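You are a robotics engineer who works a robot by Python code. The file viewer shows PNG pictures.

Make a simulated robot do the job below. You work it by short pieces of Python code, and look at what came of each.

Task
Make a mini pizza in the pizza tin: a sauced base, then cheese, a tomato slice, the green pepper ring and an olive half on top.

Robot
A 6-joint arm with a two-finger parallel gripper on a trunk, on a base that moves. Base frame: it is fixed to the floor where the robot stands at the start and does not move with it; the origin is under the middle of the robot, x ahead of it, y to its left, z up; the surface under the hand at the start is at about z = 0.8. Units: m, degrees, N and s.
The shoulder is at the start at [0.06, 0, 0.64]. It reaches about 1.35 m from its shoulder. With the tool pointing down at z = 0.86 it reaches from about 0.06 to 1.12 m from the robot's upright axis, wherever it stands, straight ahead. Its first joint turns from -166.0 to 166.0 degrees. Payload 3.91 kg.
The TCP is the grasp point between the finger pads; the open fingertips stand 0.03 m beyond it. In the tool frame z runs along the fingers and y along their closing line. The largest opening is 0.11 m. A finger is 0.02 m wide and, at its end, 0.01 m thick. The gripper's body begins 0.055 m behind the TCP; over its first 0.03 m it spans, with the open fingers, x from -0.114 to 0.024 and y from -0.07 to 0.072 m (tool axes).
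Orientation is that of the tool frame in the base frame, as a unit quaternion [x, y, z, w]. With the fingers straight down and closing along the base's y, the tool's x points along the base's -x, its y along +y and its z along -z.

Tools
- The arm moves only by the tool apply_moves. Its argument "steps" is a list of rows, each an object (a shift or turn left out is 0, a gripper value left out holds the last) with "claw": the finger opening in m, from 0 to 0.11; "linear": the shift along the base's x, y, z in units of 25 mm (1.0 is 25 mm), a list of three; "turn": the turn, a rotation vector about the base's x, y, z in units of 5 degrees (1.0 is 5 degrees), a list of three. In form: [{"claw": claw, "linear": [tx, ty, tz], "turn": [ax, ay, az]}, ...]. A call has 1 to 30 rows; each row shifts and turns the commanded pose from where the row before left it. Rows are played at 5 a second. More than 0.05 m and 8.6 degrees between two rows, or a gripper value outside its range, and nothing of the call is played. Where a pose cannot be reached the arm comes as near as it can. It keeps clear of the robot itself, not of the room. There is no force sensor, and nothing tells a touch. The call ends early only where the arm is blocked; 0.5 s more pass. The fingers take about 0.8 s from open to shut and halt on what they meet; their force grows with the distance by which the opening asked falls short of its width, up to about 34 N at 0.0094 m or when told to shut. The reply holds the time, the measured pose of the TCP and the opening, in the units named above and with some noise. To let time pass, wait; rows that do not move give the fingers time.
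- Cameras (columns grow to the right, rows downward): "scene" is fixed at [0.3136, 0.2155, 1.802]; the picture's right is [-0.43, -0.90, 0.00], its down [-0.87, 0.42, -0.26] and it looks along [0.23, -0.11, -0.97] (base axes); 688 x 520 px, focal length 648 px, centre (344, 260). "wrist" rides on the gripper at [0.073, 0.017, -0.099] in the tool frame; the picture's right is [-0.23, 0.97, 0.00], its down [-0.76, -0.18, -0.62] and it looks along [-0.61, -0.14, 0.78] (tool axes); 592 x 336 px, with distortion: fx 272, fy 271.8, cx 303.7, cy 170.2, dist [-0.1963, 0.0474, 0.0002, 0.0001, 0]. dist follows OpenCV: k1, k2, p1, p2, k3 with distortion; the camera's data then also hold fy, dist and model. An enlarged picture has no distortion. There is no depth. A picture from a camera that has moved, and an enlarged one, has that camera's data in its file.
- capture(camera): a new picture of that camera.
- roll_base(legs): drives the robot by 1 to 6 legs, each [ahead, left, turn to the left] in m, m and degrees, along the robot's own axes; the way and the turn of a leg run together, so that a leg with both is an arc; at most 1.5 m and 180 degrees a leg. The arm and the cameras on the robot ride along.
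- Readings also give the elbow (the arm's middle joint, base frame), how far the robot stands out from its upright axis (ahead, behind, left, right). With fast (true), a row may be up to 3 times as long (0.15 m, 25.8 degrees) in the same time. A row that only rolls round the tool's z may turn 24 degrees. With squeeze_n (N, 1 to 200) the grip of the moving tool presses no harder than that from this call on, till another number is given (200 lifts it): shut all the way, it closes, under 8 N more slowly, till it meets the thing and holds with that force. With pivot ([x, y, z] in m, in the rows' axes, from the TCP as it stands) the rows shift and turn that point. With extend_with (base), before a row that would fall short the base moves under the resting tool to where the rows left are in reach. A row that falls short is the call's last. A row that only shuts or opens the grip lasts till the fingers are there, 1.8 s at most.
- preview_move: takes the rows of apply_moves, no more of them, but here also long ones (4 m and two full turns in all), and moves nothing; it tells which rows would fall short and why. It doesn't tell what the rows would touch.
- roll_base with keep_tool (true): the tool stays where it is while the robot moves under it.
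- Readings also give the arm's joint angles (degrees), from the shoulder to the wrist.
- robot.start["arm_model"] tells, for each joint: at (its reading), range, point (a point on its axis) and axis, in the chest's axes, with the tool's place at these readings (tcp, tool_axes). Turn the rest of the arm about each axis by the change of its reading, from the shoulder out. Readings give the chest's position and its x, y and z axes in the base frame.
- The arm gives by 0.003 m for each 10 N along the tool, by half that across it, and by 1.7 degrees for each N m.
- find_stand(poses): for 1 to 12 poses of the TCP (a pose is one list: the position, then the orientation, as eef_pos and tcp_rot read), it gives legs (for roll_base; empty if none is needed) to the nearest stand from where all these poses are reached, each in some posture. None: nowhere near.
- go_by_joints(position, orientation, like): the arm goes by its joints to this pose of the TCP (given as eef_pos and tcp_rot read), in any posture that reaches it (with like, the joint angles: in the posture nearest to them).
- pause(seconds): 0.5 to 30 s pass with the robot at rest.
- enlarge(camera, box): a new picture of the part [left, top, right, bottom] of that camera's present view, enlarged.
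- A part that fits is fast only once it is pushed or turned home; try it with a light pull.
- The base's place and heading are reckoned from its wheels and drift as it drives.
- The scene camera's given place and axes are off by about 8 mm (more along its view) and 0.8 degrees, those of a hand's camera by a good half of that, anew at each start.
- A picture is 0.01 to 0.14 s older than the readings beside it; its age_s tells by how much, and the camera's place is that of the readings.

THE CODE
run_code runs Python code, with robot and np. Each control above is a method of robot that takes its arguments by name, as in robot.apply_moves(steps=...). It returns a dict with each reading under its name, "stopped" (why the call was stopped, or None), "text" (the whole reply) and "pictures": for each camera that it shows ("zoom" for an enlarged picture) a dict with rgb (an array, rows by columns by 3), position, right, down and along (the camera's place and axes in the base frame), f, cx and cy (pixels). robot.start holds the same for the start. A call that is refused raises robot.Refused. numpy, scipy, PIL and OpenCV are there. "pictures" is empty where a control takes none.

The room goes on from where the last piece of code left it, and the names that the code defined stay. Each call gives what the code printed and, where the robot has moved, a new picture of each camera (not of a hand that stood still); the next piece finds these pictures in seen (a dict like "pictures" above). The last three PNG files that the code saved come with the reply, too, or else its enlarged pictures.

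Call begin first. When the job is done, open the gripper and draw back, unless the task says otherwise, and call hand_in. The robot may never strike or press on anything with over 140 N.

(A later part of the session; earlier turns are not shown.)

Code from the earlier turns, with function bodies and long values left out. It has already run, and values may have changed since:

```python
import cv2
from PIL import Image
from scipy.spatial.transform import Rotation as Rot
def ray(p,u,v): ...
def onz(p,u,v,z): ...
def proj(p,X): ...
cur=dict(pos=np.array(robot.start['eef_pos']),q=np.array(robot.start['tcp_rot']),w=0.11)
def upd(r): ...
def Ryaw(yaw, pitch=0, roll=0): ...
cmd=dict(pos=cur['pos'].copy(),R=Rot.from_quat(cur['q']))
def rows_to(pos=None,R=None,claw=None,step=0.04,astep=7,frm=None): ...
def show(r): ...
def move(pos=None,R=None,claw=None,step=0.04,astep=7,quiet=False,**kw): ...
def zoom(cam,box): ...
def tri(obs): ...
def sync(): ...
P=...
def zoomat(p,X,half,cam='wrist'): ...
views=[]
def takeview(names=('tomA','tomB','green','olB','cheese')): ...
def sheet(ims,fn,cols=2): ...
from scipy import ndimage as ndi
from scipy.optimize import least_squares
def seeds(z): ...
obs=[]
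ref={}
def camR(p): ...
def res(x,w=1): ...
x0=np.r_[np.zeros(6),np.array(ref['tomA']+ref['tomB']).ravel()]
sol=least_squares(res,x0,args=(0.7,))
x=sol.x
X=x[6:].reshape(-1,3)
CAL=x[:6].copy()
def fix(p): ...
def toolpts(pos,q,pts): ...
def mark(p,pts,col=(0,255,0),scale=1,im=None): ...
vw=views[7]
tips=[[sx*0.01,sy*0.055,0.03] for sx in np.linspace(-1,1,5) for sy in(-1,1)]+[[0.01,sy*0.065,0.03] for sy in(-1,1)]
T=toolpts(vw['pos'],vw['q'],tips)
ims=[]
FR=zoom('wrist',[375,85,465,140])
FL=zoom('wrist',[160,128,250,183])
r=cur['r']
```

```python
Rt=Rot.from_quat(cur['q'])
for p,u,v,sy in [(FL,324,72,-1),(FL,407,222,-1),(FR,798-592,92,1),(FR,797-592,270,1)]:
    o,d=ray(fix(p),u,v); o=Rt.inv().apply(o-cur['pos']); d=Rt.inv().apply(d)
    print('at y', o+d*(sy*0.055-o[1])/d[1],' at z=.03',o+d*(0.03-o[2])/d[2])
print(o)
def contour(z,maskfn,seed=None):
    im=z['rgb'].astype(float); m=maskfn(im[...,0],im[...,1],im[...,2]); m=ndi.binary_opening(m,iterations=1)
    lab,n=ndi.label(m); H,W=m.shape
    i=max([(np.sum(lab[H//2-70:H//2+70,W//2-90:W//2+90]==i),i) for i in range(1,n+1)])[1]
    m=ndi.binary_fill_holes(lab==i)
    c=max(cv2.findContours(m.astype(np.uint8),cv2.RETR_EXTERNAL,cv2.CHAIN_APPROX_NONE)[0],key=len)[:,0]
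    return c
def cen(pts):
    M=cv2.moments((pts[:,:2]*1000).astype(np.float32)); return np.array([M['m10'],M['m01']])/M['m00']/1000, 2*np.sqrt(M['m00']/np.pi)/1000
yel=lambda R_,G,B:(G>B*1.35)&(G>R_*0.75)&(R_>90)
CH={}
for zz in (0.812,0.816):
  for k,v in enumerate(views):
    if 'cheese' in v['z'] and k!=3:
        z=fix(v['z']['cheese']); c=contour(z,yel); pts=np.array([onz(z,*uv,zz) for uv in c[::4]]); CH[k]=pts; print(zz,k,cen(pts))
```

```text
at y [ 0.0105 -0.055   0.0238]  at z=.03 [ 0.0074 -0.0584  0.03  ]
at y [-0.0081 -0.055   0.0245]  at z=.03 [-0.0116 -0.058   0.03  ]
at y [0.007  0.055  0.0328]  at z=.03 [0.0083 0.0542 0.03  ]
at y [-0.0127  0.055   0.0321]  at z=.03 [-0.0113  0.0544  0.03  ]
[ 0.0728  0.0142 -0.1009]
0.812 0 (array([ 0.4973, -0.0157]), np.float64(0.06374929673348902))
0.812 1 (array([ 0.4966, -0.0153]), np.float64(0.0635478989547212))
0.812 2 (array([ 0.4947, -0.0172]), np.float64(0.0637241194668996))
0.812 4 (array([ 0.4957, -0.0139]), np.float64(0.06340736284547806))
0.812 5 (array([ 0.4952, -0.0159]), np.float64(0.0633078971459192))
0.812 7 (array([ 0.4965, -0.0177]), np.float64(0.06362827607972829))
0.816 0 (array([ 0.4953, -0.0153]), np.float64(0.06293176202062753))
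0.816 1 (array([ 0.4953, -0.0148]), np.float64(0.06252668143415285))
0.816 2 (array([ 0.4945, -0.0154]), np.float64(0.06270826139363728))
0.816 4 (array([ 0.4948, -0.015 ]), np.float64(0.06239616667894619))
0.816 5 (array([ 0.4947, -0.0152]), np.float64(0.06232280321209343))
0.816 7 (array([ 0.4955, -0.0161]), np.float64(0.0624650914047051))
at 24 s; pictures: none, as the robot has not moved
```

```python
fo=[(FL,324,72,1,-1),(FL,407,222,-1,-1),(FR,798-592,92,1,1),(FR,797-592,270,-1,1)]
fpos,fR=cur['pos'].copy(),Rot.from_quat(cur['q'])
def res2(y):
    x=y[3:]; hw,hy,zt=y[:3]; out=list(res(x,0.3))
    dr=Rot.from_rotvec(x[:3]).as_matrix(); dt=x[3:6]
    for p,u,v,sx,sy in fo:
        X=fpos+fR.apply([sx*hw,sy*hy,zt]); M=camR(p); o=p['position']+M@dt; Y=(M@dr).T@(X-o)
        out+=[(Y[0]/Y[2]-(u-p['cx'])/p['f'])*Y[2]*1000*2,(Y[1]/Y[2]-(v-p['cy'])/p['f'])*Y[2]*1000*2]
    out+=[(hy-0.055)/0.001,(zt-0.03)/0.001]
    return np.array(out)
s2=least_squares(res2,np.r_[0.01,0.055,0.03,x]); y=s2.x
print(y[:3],np.degrees(y[3:6]),y[6:9],'rms',np.sqrt(np.mean(s2.fun[:-16]**2)),s2.fun[-16:])
X=y[9:].reshape(-1,3); print(X[:5].mean(0),X[5:].mean(0))
```

```text
[0.0095 0.0554 0.0291] [ 0.2349 -0.5403 -0.5419] [ 0.0002  0.0003 -0.0017] rms 0.3382070315324874 [ 0.141  -0.3242 -0.3251  0.0184  0.0236 -0.1274  0.6615 -1.3598  0.2509
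 -0.711   0.7882  0.8566  0.4504  0.4665  0.4138 -0.9257]
[0.5853 0.0756 0.8185] [ 0.5221 -0.08    0.82  ]
at 24 s; pictures: none, as the robot has not moved
```

```python
CAL=y[3:9].copy()
P['tin']=[0.595,0.378,0.805]
sync(); move([0.50,0.10,0.98],Ryaw(45))
BV=[]
def snap(names,half=0.05):
    upd(robot.pause(seconds=0.5))
    p=fix(robot.capture(camera='wrist')['pictures']['wrist'])
    v=dict(pos=cur['pos'].copy(),q=cur['q'].copy(),p=p,z={})
    for n in names:
        z=zoomat(p,P[n],half)
        if z is not None: v['z'][n]=fix(z)
    return v
sync(); move([0.54,0.25,0.97],Ryaw(80)); T1=snap(['tin'],0.065)
sync(); move([0.56,0.36,0.96],Ryaw(103)); T2=snap(['tin'],0.065)
print(cur['r']['text'])
sheet([T1['p']['rgb'],T2['p']['rgb'],T1['z']['tin']['rgb'],T2['z']['tin']['rgb']],'v.png')
```

```text
t 26.9 pos [0.5016, 0.1015, 0.98] ypr [44.67  0.02 -0.36] w 0.11 stop None | cmd [0.5  0.1  0.98]
t 28.7 pos [0.5373, 0.2468, 0.9689] ypr [80.51  0.35  0.3 ] w 0.11 stop None | cmd [0.54 0.25 0.97]
t 30.5 pos [0.5628, 0.3598, 0.9607] ypr [103.07  -0.14  -0.18] w 0.11 stop None | cmd [0.56 0.36 0.96]
clock: 31.0
eef_pos: [0.5629, 0.36, 0.9604]
tcp_rot: [0.782, -0.623, -0.001, -0.003]
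width: 0.11
joint angles: [-35.6, 2.1, 0.0, 99.3, 0.2, 78.2, -67.4]
elbow: [0.1129, 0.0413, 1.2308]
robot x, y, heading: [-0.002, 0.0021, 0.1]
stands out: [0.633, 0.305, 0.48, 0.305]
chest position: [0.0614, 0.0007, 0.6399]
chest axes: [[1.0, 0.0001, -0.0028], [-0.0001, 1.0, -0.0013], [0.0028, 0.0013, 1.0]]
at 31 s; pictures: scene, wrist, v.png
```

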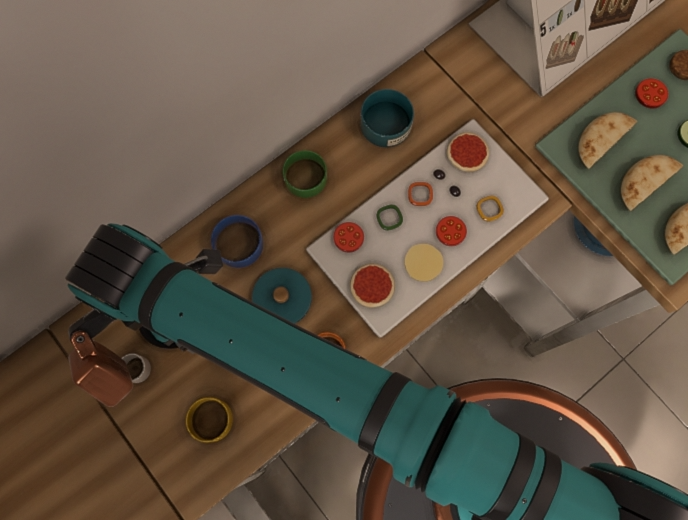

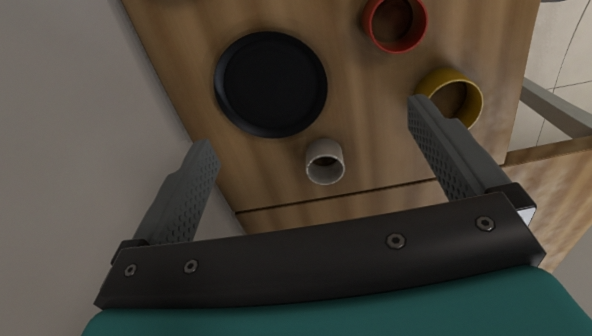

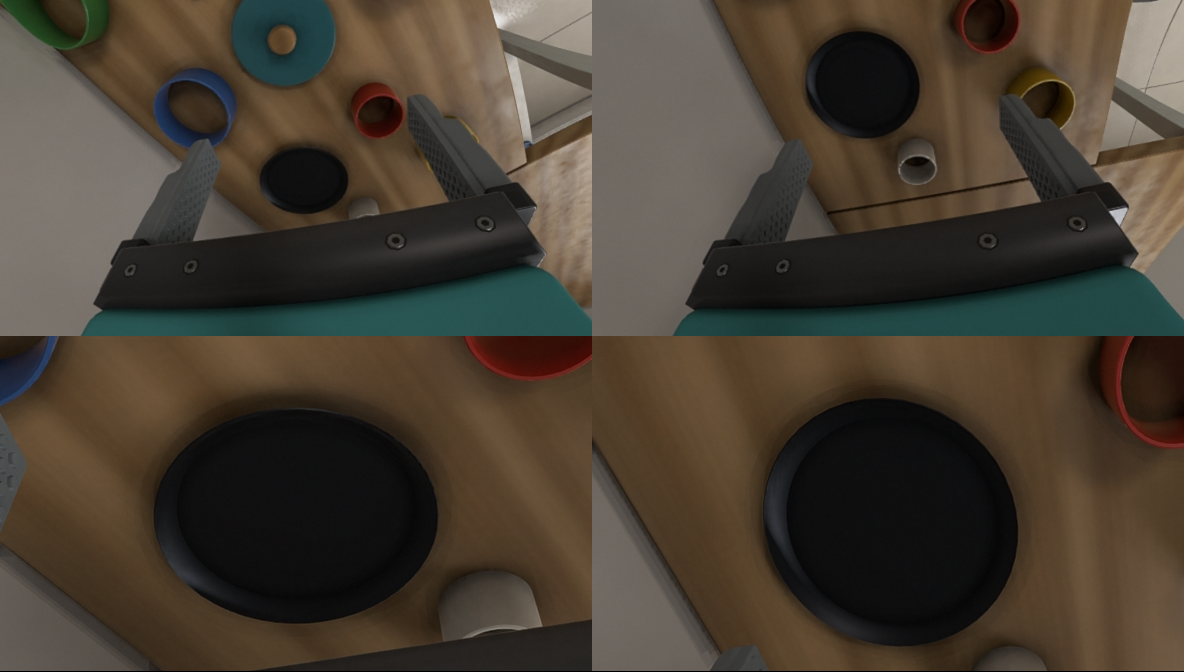

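```python
dark=lambda R_,G,B:(R_<B*1.35+3)&(R_<110)
def circfit(pts):
    A=np.c_[2*pts[:,0],2*pts[:,1],np.ones(len(pts))]; s=np.linalg.lstsq(A,(pts[:,:2]**2).sum(1),rcond=None)[0]
    r=np.sqrt(s[2]+s[0]**2+s[1]**2); return s[:2],round(2*r,4),round(np.std(np.linalg.norm(pts[:,:2]-s[:2],axis=1)),5)
for zz in (0.80,0.805,0.81,0.815):
    for T in (T1,T2):
        z=T['z']['tin']; c=contour(z,dark); pts=np.array([onz(z,*uv,zz) for uv in c[::4]]); print(zz,circfit(pts))
g=lambda im:(np.clip((im.astype(float)/70),0,1)**0.7*255).astype(np.uint8)
sheet([g(T1['z']['tin']['rgb']),g(T2['z']['tin']['rgb'])],'v.png')
print('wall',[onz(T2['p'],u,v,0.80) for u,v in [(122,0),(190,141),(236,212)]])
```

```text
0.8 (array([0.6014, 0.3918]), np.float64(0.1153), np.float64(0.00038))
0.8 (array([0.5996, 0.3884]), np.float64(0.1158), np.float64(0.00024))
0.805 (array([0.5997, 0.3878]), np.float64(0.1131), np.float64(0.00037))
0.805 (array([0.5988, 0.3864]), np.float64(0.1136), np.float64(0.00024))
0.81 (array([0.5979, 0.3839]), np.float64(0.111), np.float64(0.00036))
0.81 (array([0.5981, 0.3844]), np.float64(0.1113), np.float64(0.00023))
0.815 (array([0.5962, 0.3799]), np.float64(0.1088), np.float64(0.00036))
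0.815 (array([0.5973, 0.3824]), np.float64(0.1091), np.float64(0.00023))
wall [array([0.7341, 0.2911, 0.8   ]), array([0.6992, 0.4496, 0.8   ]), array([0.6622, 0.5701, 0.8   ])]
at 31 s; pictures: v.png
```

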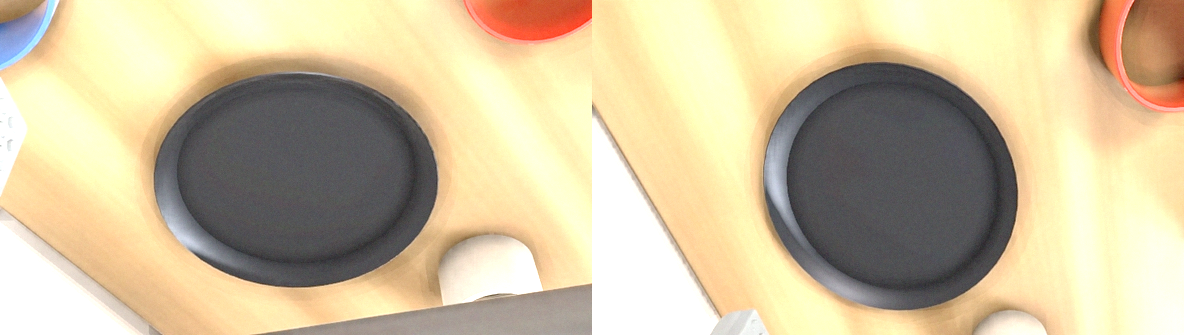

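```python
for zz in (0.798,0.801,0.804):
    print(zz,circfit(np.array([onz(T2['z']['tin'],u,v,zz) for u,v in [(195,180),(408,190),(285,82),(315,286),(222,249),(212,122)]])),
      circfit(np.array([onz(T1['z']['tin'],u,v,zz) for u,v in [(178,172),(416,175),(300,262),(208,230),(200,122)]])))
P['baseA']=[0.497,0.078,0.818]; P['cheese']=[0.495,-0.0152,0.815]
sync(); move([0.52,0.22,0.97],Ryaw(80))
sync(); move([0.47,0.0,0.95],Ryaw(60)); B1=snap(['baseA','cheese'],0.045)
sync(); move([0.497,0.078,0.91],Ryaw(60)); B2=snap(['baseA'],0.045)
sheet([B1['p']['rgb'],B2['p']['rgb'],B1['z']['baseA']['rgb'],B2['z']['baseA']['rgb']],'v.png')
```

```text
0.798 (array([0.5983, 0.3861]), np.float64(0.0973), np.float64(0.00066)) (array([0.5993, 0.3886]), np.float64(0.0964), np.float64(0.00037))
0.801 (array([0.5979, 0.3849]), np.float64(0.0962), np.float64(0.00065)) (array([0.5983, 0.3863]), np.float64(0.0953), np.float64(0.00036))
0.804 (array([0.5975, 0.3837]), np.float64(0.0951), np.float64(0.00065)) (array([0.5973, 0.384 ]), np.float64(0.0943), np.float64(0.00036))
t 32.3 pos [0.5211, 0.2196, 0.9696] ypr [79.77 -0.31  0.19] w 0.11 stop None | cmd [0.52 0.22 0.97]
t 33.9 pos [0.468, 0.0018, 0.9494] ypr [60.41  0.    0.  ] w 0.11 stop None | cmd [0.47 0.   0.95]
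t 35.5 pos [0.4946, 0.0787, 0.9101] ypr [60.26 -0.04 -0.16] w 0.11 stop None | cmd [0.497 0.078 0.91 ]
at 36 s; pictures: scene, wrist, v.png
```

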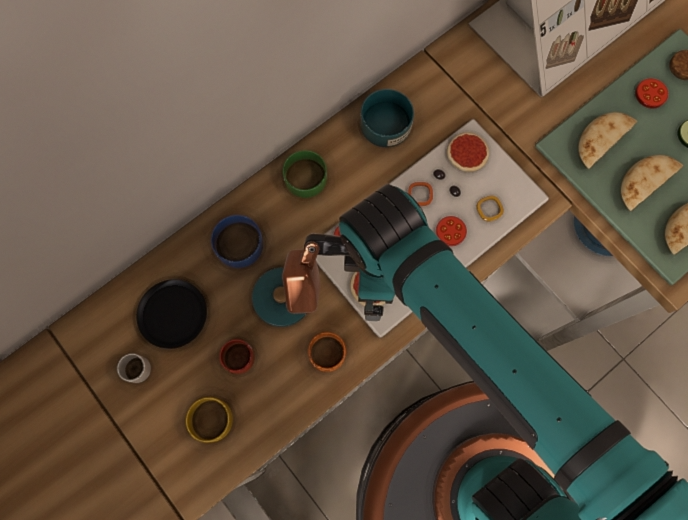

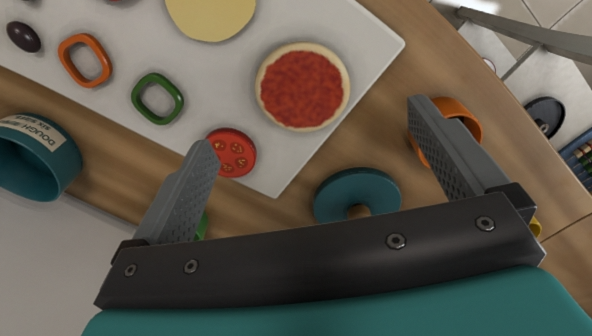

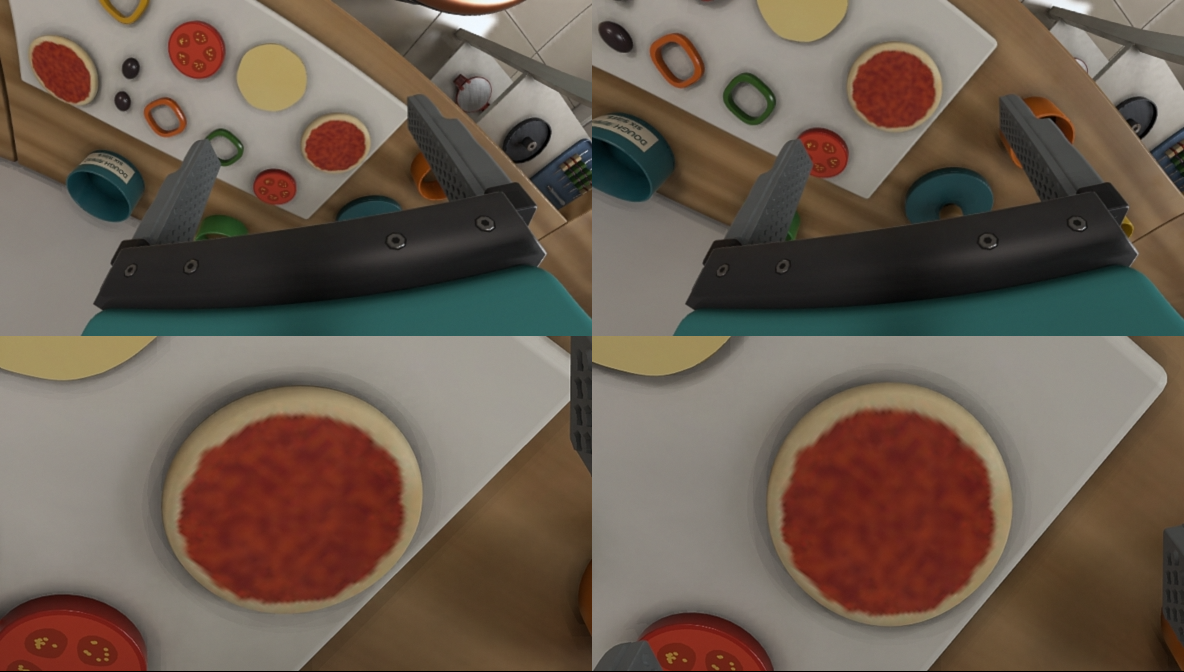

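```python
dough=lambda R_,G,B:(R_>B*1.3)&(R_>60)
sauce=lambda R_,G,B:(R_>G*1.7)&(R_>50)
for zz in (0.812,0.816,0.820,0.824):
    for T in (B1,B2):
        z=T['z']['baseA']; c=contour(z,dough); pts=np.array([onz(z,*uv,zz) for uv in c[::4]])
        c=contour(z,sauce); p2=np.array([onz(z,*uv,zz) for uv in c[::4]]); print(zz,circfit(pts),'sauce',cen(p2))
```

```text
0.812 (array([0.4994, 0.0809]), np.float64(0.0743), np.float64(0.00049)) sauce (array([0.5008, 0.083 ]), np.float64(0.06269897221486626))
0.812 (array([0.4993, 0.0799]), np.float64(0.0743), np.float64(0.00028)) sauce (array([0.5005, 0.081 ]), np.float64(0.06365197620725371))
0.816 (array([0.498 , 0.0787]), np.float64(0.073), np.float64(0.00048)) sauce (array([0.4994, 0.0807]), np.float64(0.06165062295770038))
0.816 (array([0.4982, 0.0788]), np.float64(0.0728), np.float64(0.00027)) sauce (array([0.4993, 0.0798]), np.float64(0.06237717007920331))
0.82 (array([0.4966, 0.0765]), np.float64(0.0718), np.float64(0.00047)) sauce (array([0.498 , 0.0785]), np.float64(0.060602274611769695))
0.82 (array([0.497 , 0.0777]), np.float64(0.0713), np.float64(0.00027)) sauce (array([0.4982, 0.0787]), np.float64(0.061102365712430565))
0.824 (array([0.4952, 0.0743]), np.float64(0.0705), np.float64(0.00046)) sauce (array([0.4966, 0.0762]), np.float64(0.05955392418347939))
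0.824 (array([0.4959, 0.0766]), np.float64(0.0699), np.float64(0.00026)) sauce (array([0.497 , 0.0776]), np.float64(0.059827560031151215))
at 36 s; pictures: none, as the robot has not moved
```

```python
def goto(pos,R=None,claw=None,step=0.04,tol=0.0006,n=3,**kw):
    pos=np.array(pos,float)
    if R is None: R=goto.R
    goto.R=R
    sync(); r=move(pos,R,claw,step=step,quiet=True,**kw)
    for i in range(n):
        if r['stopped']: break
        e=np.linalg.norm(pos-cur['pos']); a=np.degrees((R*Rot.from_quat(cur['q']).inv()).magnitude())
        if e<tol and a<0.35: break
        if e>0.006: print('large error',e); break
        sync(); r=move(pos,R,quiet=True)
    show(r); return r
goto([0.498,0.0785,0.875],Ryaw(60),claw=0.09)
goto([0.498,0.0785,0.848],step=0.012)
G=snap(['baseA'],0.06)
sheet([G['z']['baseA']['rgb']],'v.png',1)
```

```text
t 38.3 pos [0.4975, 0.0782, 0.8753] ypr [60.26  0.02 -0.26] w 0.0898 stop None | cmd [0.498  0.0785 0.875 ]
t 40.9 pos [0.4988, 0.0781, 0.8488] ypr [60.16 -0.2  -0.11] w 0.0898 stop None | cmd [0.498  0.0785 0.848 ]
at 41 s; pictures: scene, wrist, v.png
```

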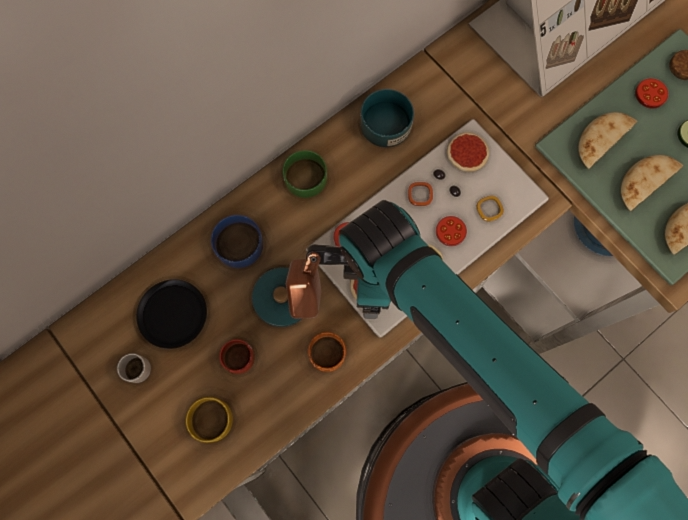

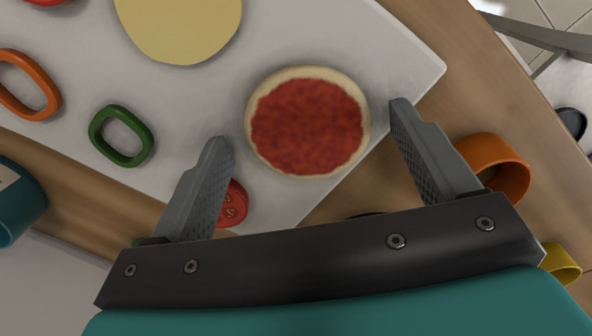

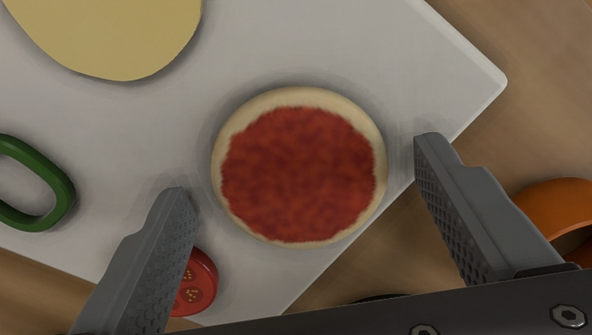

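```python
def nudge(d,claw=None,**kw):
    row={'linear':(np.array(d)/0.025).tolist()}
    if claw is not None: row['claw']=claw
    r=upd(robot.apply_moves(steps=[row,{'linear':[0,0,0]}],**kw)); return r
z0=cur['pos'][2]; short=0
for i in range(8):
    zb=cur['pos'][2]
    r=nudge([0,0,-0.0015]); print(i,r['eef_pos'],r['tcp_rot'],'dz',round(cur['pos'][2]-zb,4),r['stopped'],r['joint angles'],r['chest position'])
    if zb-cur['pos'][2]<0.0005 and cur['pos'][2]<0.8445: break
```

```text
0 [0.4989, 0.0795, 0.8474] [-0.501, 0.865, -0.002, -0.002] dz -0.0018 None [-10.4, -11.8, 0.0, 125.3, -0.3, 66.6, -49.7] [0.0614, 0.0001, 0.6401]
1 [0.4986, 0.0791, 0.8463] [-0.501, 0.865, -0.002, -0.002] dz -0.0011 None [-10.3, -11.8, 0.0, 125.4, -0.3, 66.4, -49.8] [0.0614, 0.0001, 0.6401]
2 [0.498, 0.0782, 0.8447] [-0.501, 0.865, -0.002, -0.002] dz -0.0016 None [-10.3, -11.8, 0.0, 125.6, -0.3, 66.2, -49.8] [0.0614, 0.0001, 0.6401]
3 [0.4981, 0.0781, 0.8427] [-0.501, 0.865, -0.002, -0.002] dz -0.002 None [-10.4, -11.7, 0.0, 125.7, -0.3, 66.1, -49.7] [0.0614, 0.0001, 0.6401]
4 [0.4998, 0.0798, 0.8425] [-0.501, 0.865, -0.001, -0.002] dz -0.0002 None [-10.4, -11.6, 0.0, 125.7, -0.3, 65.9, -49.7] [0.0614, 0.0001, 0.6401]
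at 44 s; pictures: scene, wrist
```

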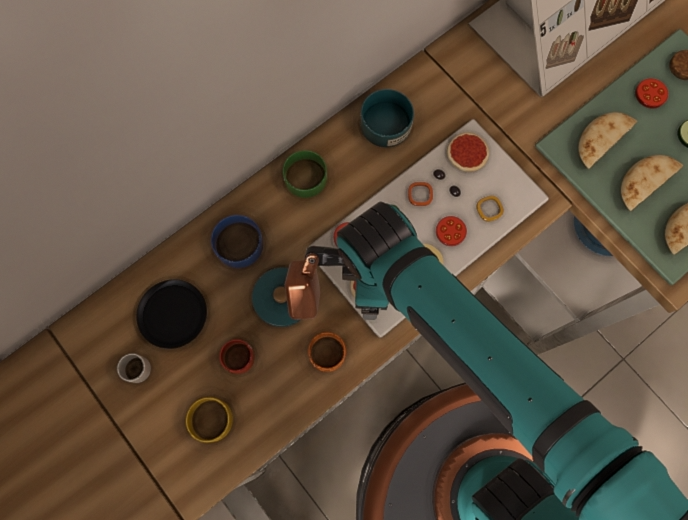

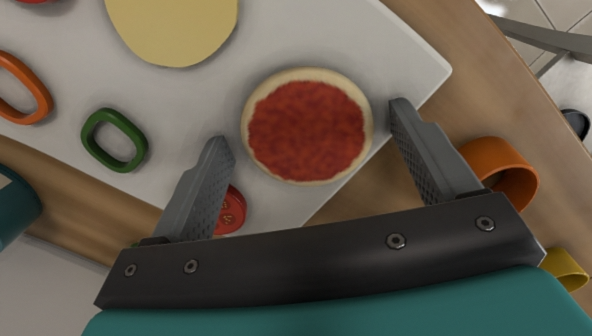

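```python
def gray(z): return cv2.cvtColor(z['rgb'],cv2.COLOR_RGB2GRAY)
BOX=[225,50,395,195]
def track(zref,z,pts,X):
    a=zref['rgb'][...,0].astype(np.float32); b=z['rgb'][...,0].astype(np.float32)
    b=b*a.mean()/b.mean()
    a=cv2.GaussianBlur(a,(0,0),1).clip(0,255).astype(np.uint8); b=cv2.GaussianBlur(b,(0,0),1).clip(0,255).astype(np.uint8)
    p1,st,err=cv2.calcOpticalFlowPyrLK(a,b,pts,None,winSize=(31,31),maxLevel=3)
    ok=st[:,0]==1; uv=p1[ok,0]; XX=X[ok]
    def f(t):
        q=dict(zref); q['position']=zref['position']+t
        return np.concatenate([proj(q,x_)-u for x_,u in zip(XX,uv)])
    s=least_squares(f,np.zeros(3),loss='soft_l1',f_scale=0.3,x_scale=0.001); return s.x*1000,np.sqrt(np.mean(s.fun**2))
zr=fix(zoom('wrist',BOX))
c=contour(zr,dough); m=np.zeros(zr['rgb'].shape[:2],np.uint8); cv2.fillPoly(m,[c],255); m=cv2.erode(m,np.ones((25,25)))
pts=cv2.goodFeaturesToTrack(cv2.GaussianBlur(zr['rgb'][...,0],(0,0),1.5),80,0.01,10,mask=m)
XW=np.array([onz(zr,*p_[0],0.820) for p_ in pts]); print(len(pts),zr['position'])
cs=0
for dz in [3,-1,-1,-1,-1,-1]:
    r=nudge([0,0,dz/1000]); cs+=dz
    z=fix(zoom('wrist',BOX)); t,e=track(zr,z,pts,XW)
    print(cs,r['eef_pos'],'cam',((z['position']-zr['position'])*1000).round(1),'seen',t.round(2),round(e,2),r['joint angles'],r['tcp_rot'])
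r=nudge([0,0,0.002]); z=fix(zoom('wrist',BOX)); print(r['eef_pos'],track(zr,z,pts,XW))
sheet([z['rgb']],'v.png',1)
```

```text
80 [0.4469 0.0248 0.9436]
3 [0.4998, 0.0782, 0.8448] cam [-0.2 -1.2  2.9] seen [ 0.22 -0.19  2.68] 0.16 [-10.4, -11.7, 0.0, 125.5, -0.3, 66.2, -49.7] [-0.501, 0.865, -0.002, -0.002]
2 [0.4992, 0.0793, 0.8439] cam [-0.2 -1.2  2.1] seen [-0.28 -0.49  1.63] 0.18 [-10.3, -11.7, 0.0, 125.6, -0.3, 66.1, -49.8] [-0.501, 0.865, -0.002, -0.002]
1 [0.4982, 0.0791, 0.8432] cam [-0.1 -0.5  0.4] seen [ 0.11 -0.62  0.41] 0.18 [-10.3, -11.6, 0.0, 125.7, -0.3, 65.9, -49.8] [-0.501, 0.865, -0.002, -0.002]
0 [0.4985, 0.0776, 0.8416] cam [-0.4 -0.9 -0.6] seen [-0.   -0.32  0.04] 0.12 [-10.4, -11.6, 0.0, 125.7, -0.3, 65.9, -49.8] [-0.502, 0.865, -0.002, -0.002]
-1 [0.4985, 0.0778, 0.8416] cam [-0.4 -0.7 -0.6] seen [-0.11 -0.12 -0.09] 0.11 [-10.4, -11.5, 0.0, 125.7, -0.3, 65.9, -49.8] [-0.502, 0.865, -0.001, -0.002]
-2 [0.4984, 0.0779, 0.8415] cam [-0.4 -0.7 -0.6] seen [-0.15 -0.05 -0.05] 0.1 [-10.4, -11.5, 0.0, 125.7, -0.3, 65.9, -49.8] [-0.502, 0.865, -0.001, -0.002]
[0.498, 0.0778, 0.8416] (array([-0.6659, -0.2008,  0.0056]), np.float64(0.1920346853876815))
at 48 s; pictures: scene, wrist, v.png
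```

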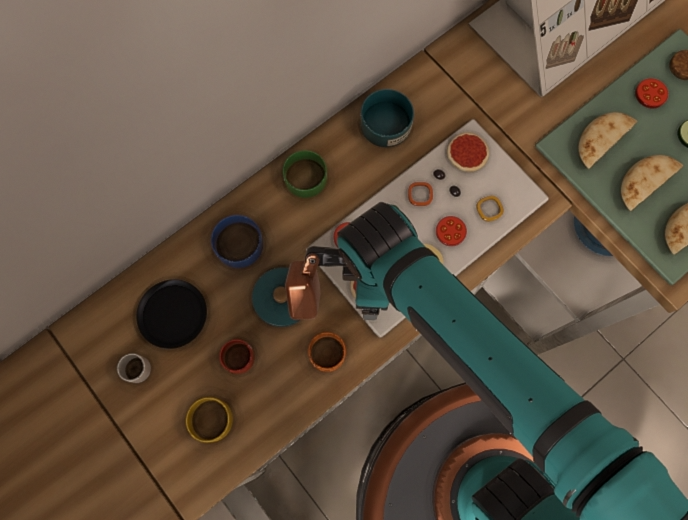

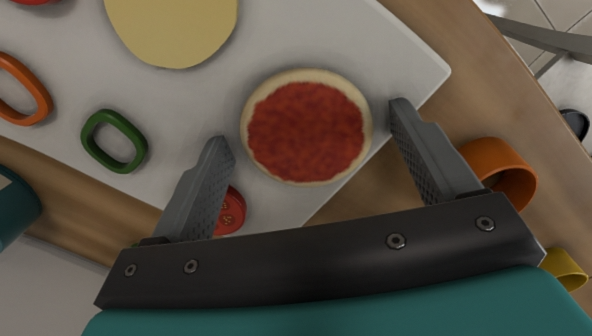

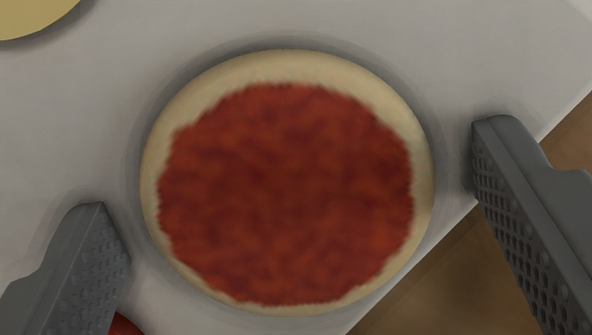

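```python
cmd['pos']=np.array([0.4988,0.0785,0.8419]); cmd['R']=Ryaw(60.15)
def grip(claw,wait=2,**kw):
    r=upd(robot.apply_moves(steps=[{'claw':claw}]+[{'linear':[0,0,0]}]*wait,**kw)); show(r); return r
move([0.4983,0.0785,0.8445],Ryaw(60))
grip(0.0,3,squeeze_n=8)
za=zoom('wrist',BOX)
move([0.4983,0.0785,0.875],step=0.01)
zb=zoom('wrist',BOX)
sheet([za['rgb'],zb['rgb']],'v.png')
```

```text
t 49.0 pos [0.4984, 0.0787, 0.8449] ypr [60.16  0.31 -0.08] w 0.0899 stop None | cmd [0.4983 0.0785 0.8445]
t 51.3 pos [0.4987, 0.0788, 0.8446] ypr [60.16  0.26  0.02] w 0.0693 stop None | cmd [0.4983 0.0785 0.8445]
t 52.5 pos [0.4988, 0.0789, 0.8757] ypr [60.16  0.16 -0.04] w 0.0693 stop None | cmd [0.4983 0.0785 0.875 ]
at 53 s; pictures: scene, wrist, v.png
```

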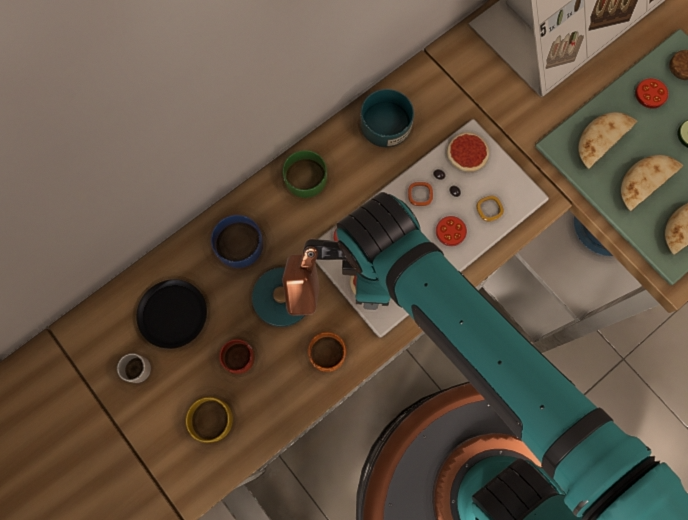

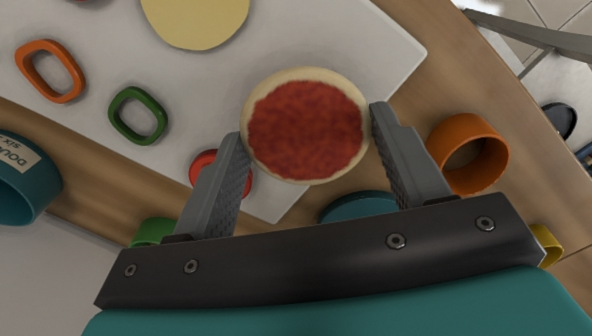

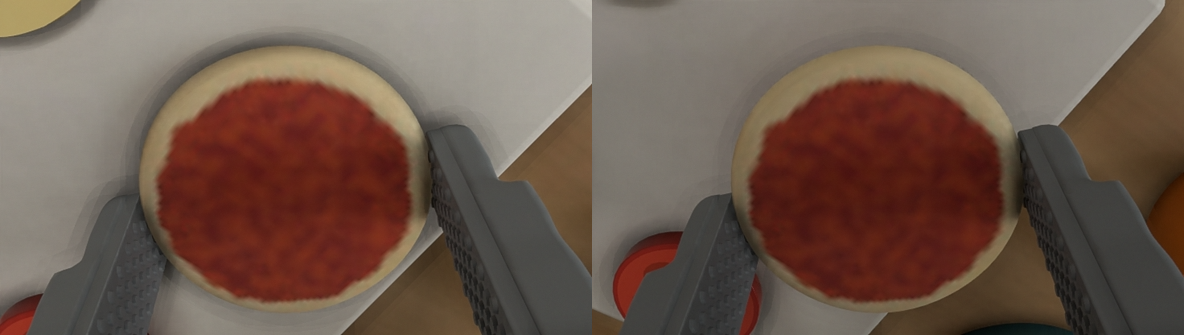

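```python
move([0.4983,0.0785,0.93],step=0.02)
move([0.58,0.37,0.93],Ryaw(103),step=0.025,astep=4)
move([0.598,0.385,0.875],step=0.015)
G=snap(['tin'],0.075)
z=G['z']['tin']
def circ(c,r,zz,n=60): return [[c[0]+r*np.cos(a),c[1]+r*np.sin(a),zz] for a in np.linspace(0,2*np.pi,n,endpoint=False)]
im=mark(z,circ([0.598,0.385],0.0555,0.809),scale=2)
im=mark(z,circ(cur['pos'],0.036,cur['pos'][2]-0.028),(0,255,255),scale=2,im=im)
Image.fromarray(im).save('v.png'); print(cur['r']['text'])
```

```text
t 53.6 pos [0.4975, 0.0796, 0.9294] ypr [60.16  0.16 -0.04] w 0.0693 stop None | cmd [0.4983 0.0785 0.93  ]
t 56.7 pos [0.5783, 0.3693, 0.93] ypr [103.07   0.16   0.02] w 0.0693 stop None | cmd [0.58 0.37 0.93]
t 58.0 pos [0.5982, 0.3859, 0.8728] ypr [102.91   0.16   0.02] w 0.0693 stop None | cmd [0.598 0.385 0.875]
clock: 58.5
eef_pos: [0.5966, 0.3861, 0.8743]
tcp_rot: [0.782, -0.623, 0.001, 0.001]
width: 0.0693
joint angles: [-35.8, 7.9, 0.0, 101.5, -0.2, 70.4, -67.2]
elbow: [0.1616, 0.075, 1.2228]
robot x, y, heading: [-0.002, 0.0021, 0.1]
stands out: [0.665, 0.305, 0.507, 0.305]
chest position: [0.0634, 0.0013, 0.6392]
chest axes: [[1.0, 0.0, -0.0032], [0.0, 1.0, -0.0016], [0.0032, 0.0016, 1.0]]
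at 58 s; pictures: scene, wrist, v.png
```

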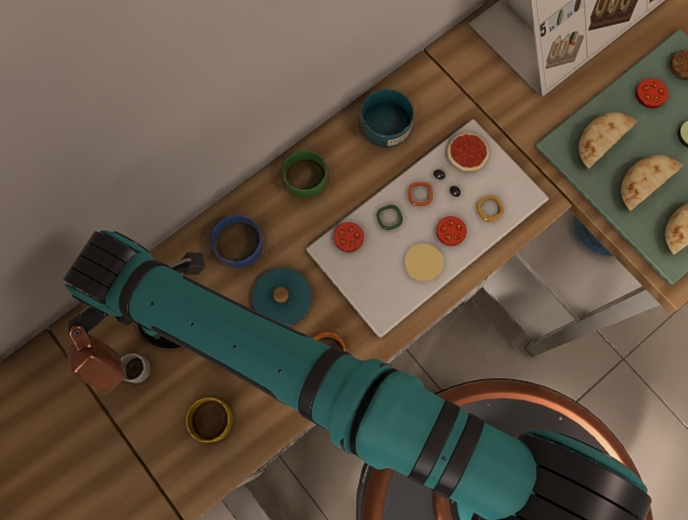

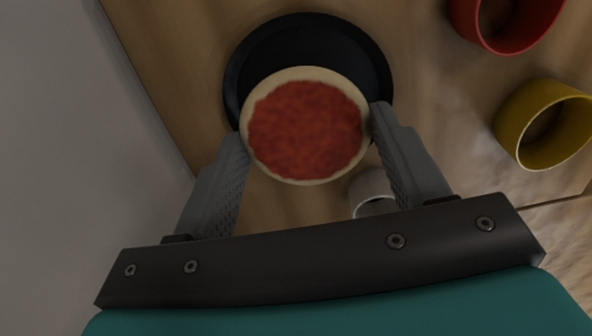

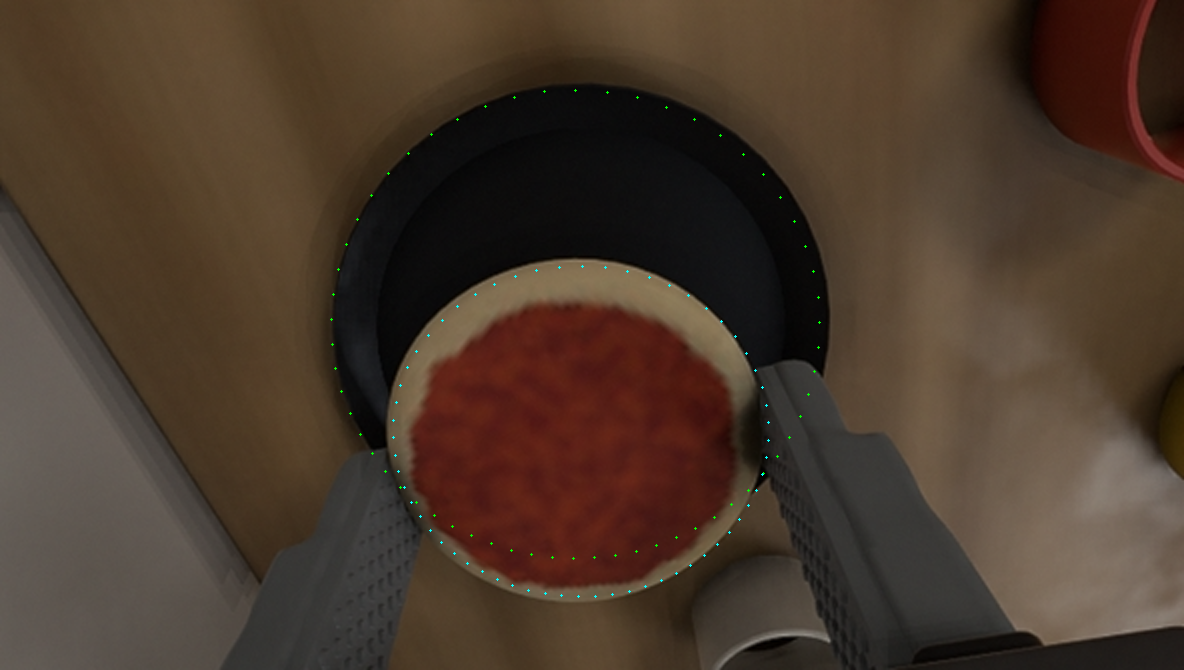

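```python
move([0.5975,0.3842,0.842],step=0.01)
zr=fix(zoom('wrist',BOX))
c=contour(zr,sauce); m=np.zeros(zr['rgb'].shape[:2],np.uint8); cv2.fillPoly(m,[c],255); m=cv2.erode(m,np.ones((15,15)))
pts=cv2.goodFeaturesToTrack(cv2.GaussianBlur(zr['rgb'][...,0],(0,0),1.5),80,0.01,10,mask=m)
XW=np.array([onz(zr,*p_[0],cur['pos'][2]-0.0245) for p_ in pts])
for zz in [0.839,0.8375,0.836,0.8348]:
    move([0.5975,0.3842,zz]); z=fix(zoom('wrist',BOX)); print('   slip',track(zr,z,pts,XW),z['position'])
zf=zoom('wrist',[190,20,430,220])
sheet([zf['rgb']],'v.png',1)
```

```text
t 59.8 pos [0.5982, 0.3858, 0.8393] ypr [102.91   0.16   0.02] w 0.0693 stop None | cmd [0.5975 0.3842 0.842 ]
t 60.6 pos [0.5977, 0.3854, 0.8376] ypr [102.91   0.16   0.02] w 0.0693 stop None | cmd [0.5975 0.3842 0.839 ]
   slip (array([ 0.0198,  0.0134, -0.0812]), np.float64(0.30490546063939594)) [0.5968 0.3095 0.939 ]
t 61.0 pos [0.5978, 0.3853, 0.8374] ypr [102.91   0.16   0.02] w 0.0693 stop None | cmd [0.5975 0.3842 0.8375]
   slip (array([ 0.0215, -0.0047, -0.0659]), np.float64(0.3877193118299732)) [0.5969 0.3094 0.9388]
t 61.6 pos [0.5995, 0.3846, 0.8361] ypr [102.91   0.07   0.09] w 0.0693 stop None | cmd [0.5975 0.3842 0.836 ]
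   slip (array([ 0.0277, -0.0133, -0.1001]), np.float64(0.4863942813161007)) [0.5966 0.3092 0.937 ]
t 62.0 pos [0.5993, 0.3847, 0.836] ypr [102.91   0.23   0.11] w 0.0693 stop None | cmd [0.5975 0.3842 0.8348]
   slip (array([ 0.0239, -0.0137, -0.1303]), np.float64(0.6382492459183338)) [0.5965 0.3094 0.9369]
at 62 s; pictures: scene, wrist, v.png
```

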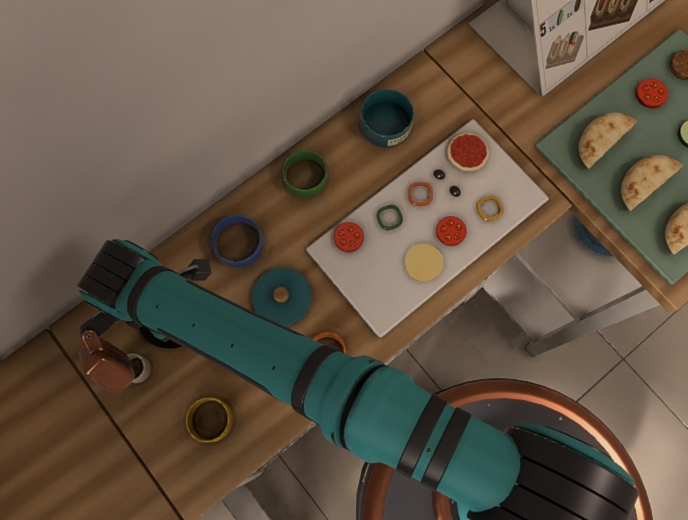

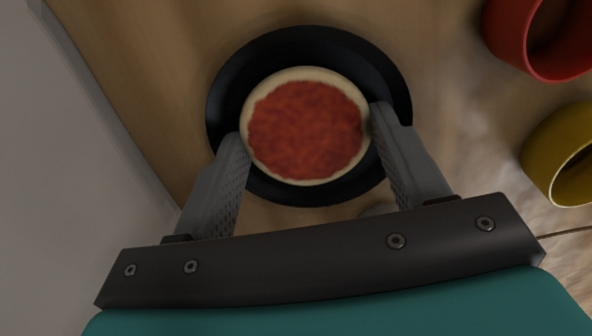

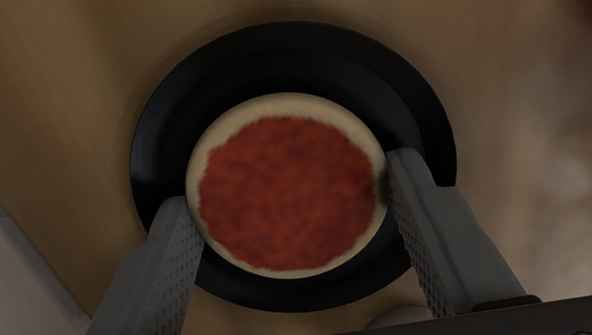

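```python
grip(0.077,2)
move([0.5975,0.3842,0.87],step=0.01)
move([0.585,0.375,0.92],step=0.02,claw=0.10)
P['tin']=[0.598,0.385,0.81]
Q1=snap(['tin'],0.065)
move([0.55,0.27,0.94],Ryaw(90),step=0.03)
Q2=snap(['tin'],0.065)
for zz in (0.808,0.812,0.816):
    for T in (Q1,Q2):
        z=T['z']['tin']; c=contour(z,sauce); p2=np.array([onz(z,*uv,zz) for uv in c[::4]]); print(zz,'sauce',cen(p2))
sheet([Q1['z']['tin']['rgb'],Q2['z']['tin']['rgb']],'v.png')
```

```text
t 63.0 pos [0.6, 0.3848, 0.8358] ypr [103.07   0.29   0.36] w 0.0754 stop None | cmd [0.5975 0.3842 0.8348]
t 64.3 pos [0.5971, 0.3852, 0.8682] ypr [102.91   0.16   0.02] w 0.0753 stop None | cmd [0.5975 0.3842 0.87  ]
t 65.3 pos [0.5858, 0.375, 0.9173] ypr [103.07  -0.23  -0.11] w 0.0799 stop None | cmd [0.585 0.375 0.92 ]
t 68.8 pos [0.55, 0.2702, 0.9366] ypr [90.   -0.08 -0.08] w 0.08 stop None | cmd [0.55 0.27 0.94]
0.808 sauce (array([0.5883, 0.4263]), np.float64(0.10214624731095616))
0.808 sauce (array([0.5708, 0.3478]), np.float64(0.09445645924439151))
0.812 sauce (array([0.5883, 0.4239]), np.float64(0.10021278784664818))
0.812 sauce (array([0.5702, 0.3451]), np.float64(0.09282172879901149))
0.816 sauce (array([0.5882, 0.4215]), np.float64(0.09827933343875261))
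0.816 sauce (array([0.5695, 0.3425]), np.float64(0.09118699469630347))
at 71 s; pictures: scene, wrist, v.png
```

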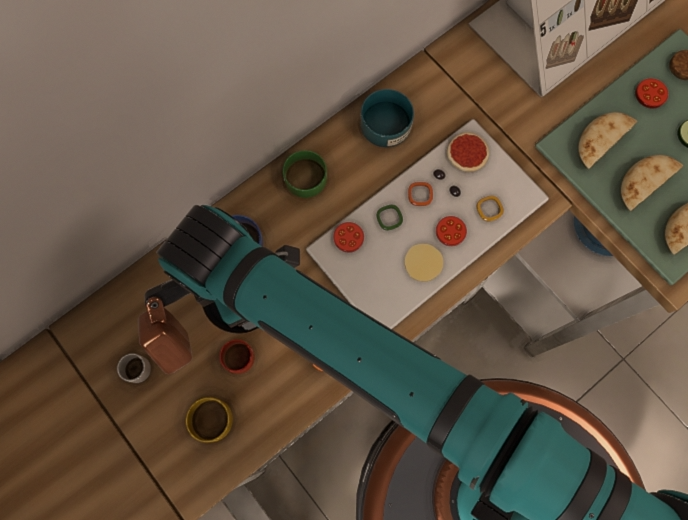

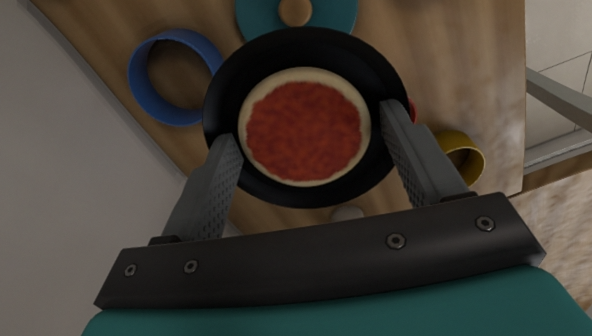

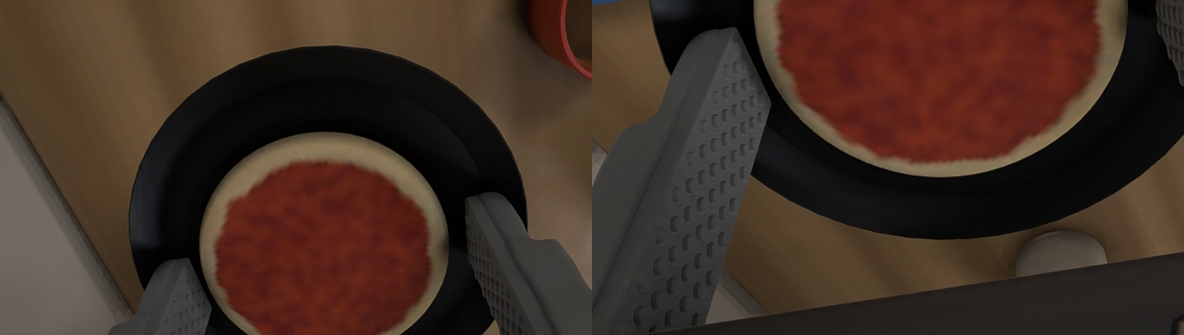

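```python
move([0.585,0.375,0.92],Ryaw(103),step=0.012,astep=2)
move([0.5975,0.3842,0.87],step=0.01)
move([0.5975,0.3842,0.843],step=0.006)
zg=zoom('wrist',[190,20,430,220])
sheet([zf['rgb'],zg['rgb']],'v.png')
```

```text
t 76.0 pos [0.5861, 0.3759, 0.9173] ypr [102.98   0.09  -0.07] w 0.0806 stop None | cmd [0.585 0.375 0.92 ]
t 77.9 pos [0.5975, 0.3838, 0.868] ypr [102.98   0.25  -0.05] w 0.0807 stop None | cmd [0.5975 0.3842 0.87  ]
t 79.6 pos [0.5991, 0.3853, 0.8417] ypr [102.98   0.25  -0.05] w 0.0809 stop None | cmd [0.5975 0.3842 0.843 ]
at 80 s; pictures: scene, wrist, v.png
```

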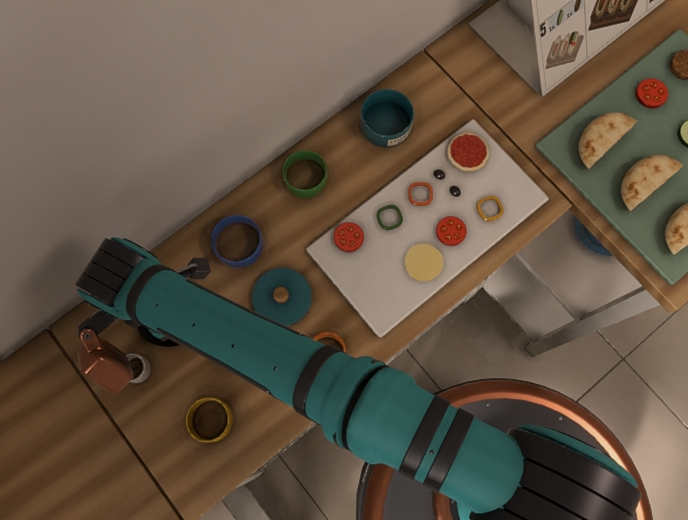

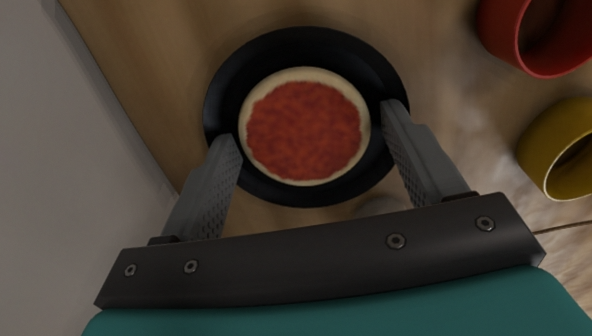

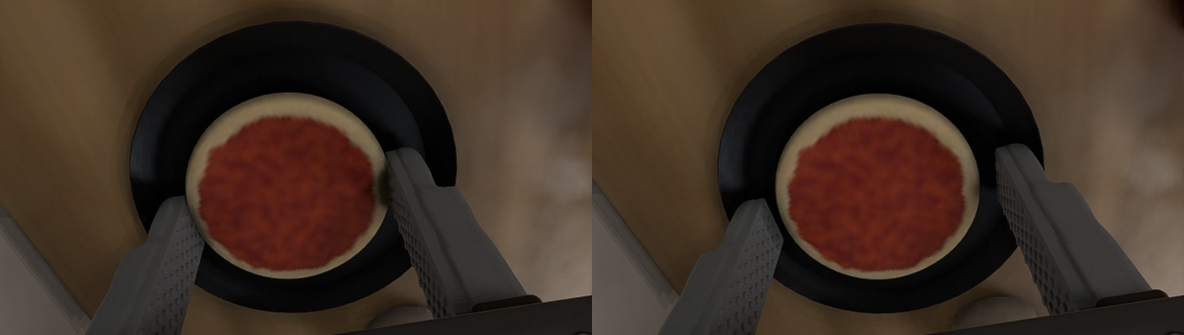

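```python
move([0.5975,0.3842,0.838],step=0.003)
move([0.5975,0.3842,0.8355],step=0.002)
grip(0.0725,3)
z1=zoom('wrist',[190,20,430,220])
move([0.5975,0.3842,0.843],step=0.002)
z2=zoom('wrist',[190,20,430,220])
sheet([z1['rgb'],z2['rgb']],'v.png')
```

```text
t 83.1 pos [0.5989, 0.3849, 0.838] ypr [102.98   0.09  -0.07] w 0.0811 stop None | cmd [0.5975 0.3842 0.838 ]
t 84.0 pos [0.5989, 0.3845, 0.8353] ypr [102.98   0.09  -0.07] w 0.0815 stop None | cmd [0.5975 0.3842 0.8355]
t 86.2 pos [0.6002, 0.3849, 0.8349] ypr [102.98   0.25  -0.05] w 0.0726 stop None | cmd [0.5975 0.3842 0.8355]
t 87.3 pos [0.5978, 0.3847, 0.8418] ypr [102.98   0.25  -0.05] w 0.0726 stop None | cmd [0.5975 0.3842 0.843 ]
at 87 s; pictures: scene, wrist, v.png
```

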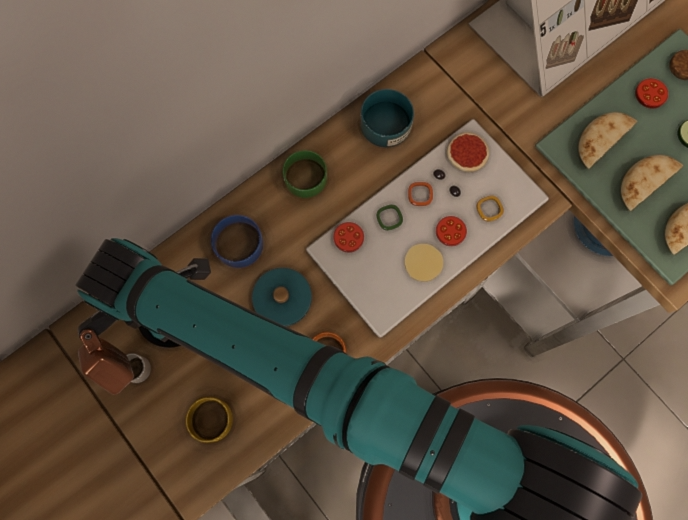

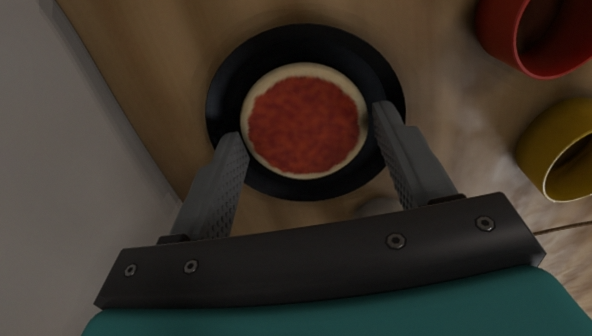

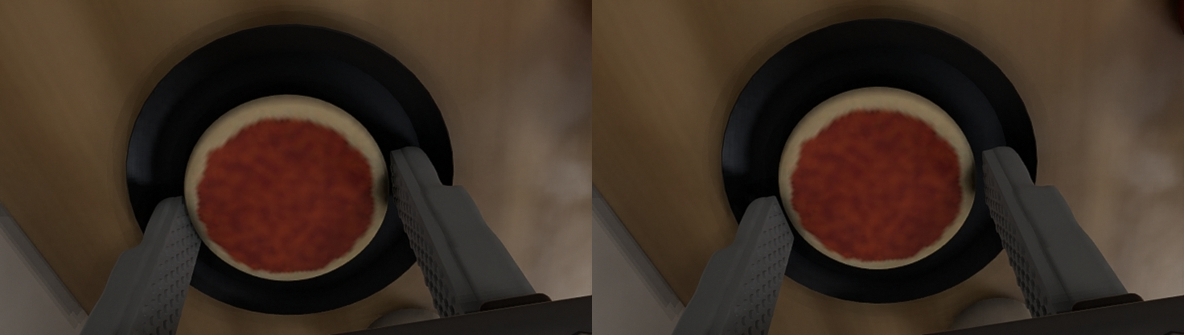

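```python
move([0.5975,0.3842,0.875],step=0.008)
move([0.585,0.375,0.92],step=0.02,claw=0.10)
Q1=snap(['tin'],0.065)
move([0.55,0.27,0.95],Ryaw(90),step=0.03)
Q2=snap(['tin'],0.065)
for zz in (0.808,0.812,0.816):
    for T in (Q1,Q2):
        z=T['z']['tin']; c=contour(z,sauce); p2=np.array([onz(z,*uv,zz) for uv in c[::4]]); print(zz,'sauce',cen(p2))
sheet([Q1['z']['tin']['rgb'],Q2['z']['tin']['rgb']],'v.png')
```

```text
t 88.7 pos [0.5989, 0.3843, 0.8751] ypr [102.98   0.18  -0.14] w 0.0726 stop None | cmd [0.5975 0.3842 0.875 ]
t 89.7 pos [0.5849, 0.3761, 0.9197] ypr [102.98   0.25  -0.05] w 0.1002 stop None | cmd [0.585 0.375 0.92 ]
t 91.5 pos [0.5494, 0.2696, 0.9485] ypr [90.16  0.    0.  ] w 0.1002 stop None | cmd [0.55 0.27 0.95]
0.808 sauce (array([0.6003, 0.3852]), np.float64(0.06145635421789051))
0.808 sauce (array([0.6007, 0.3876]), np.float64(0.061490702201022686))
0.812 sauce (array([0.6   , 0.3836]), np.float64(0.060292012784600404))
0.812 sauce (array([0.5996, 0.3844]), np.float64(0.06047402507977276))
0.816 sauce (array([0.5997, 0.382 ]), np.float64(0.059127668113040516))
0.816 sauce (array([0.5984, 0.3812]), np.float64(0.05945733809108319))
at 92 s; pictures: scene, wrist, v.png
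```

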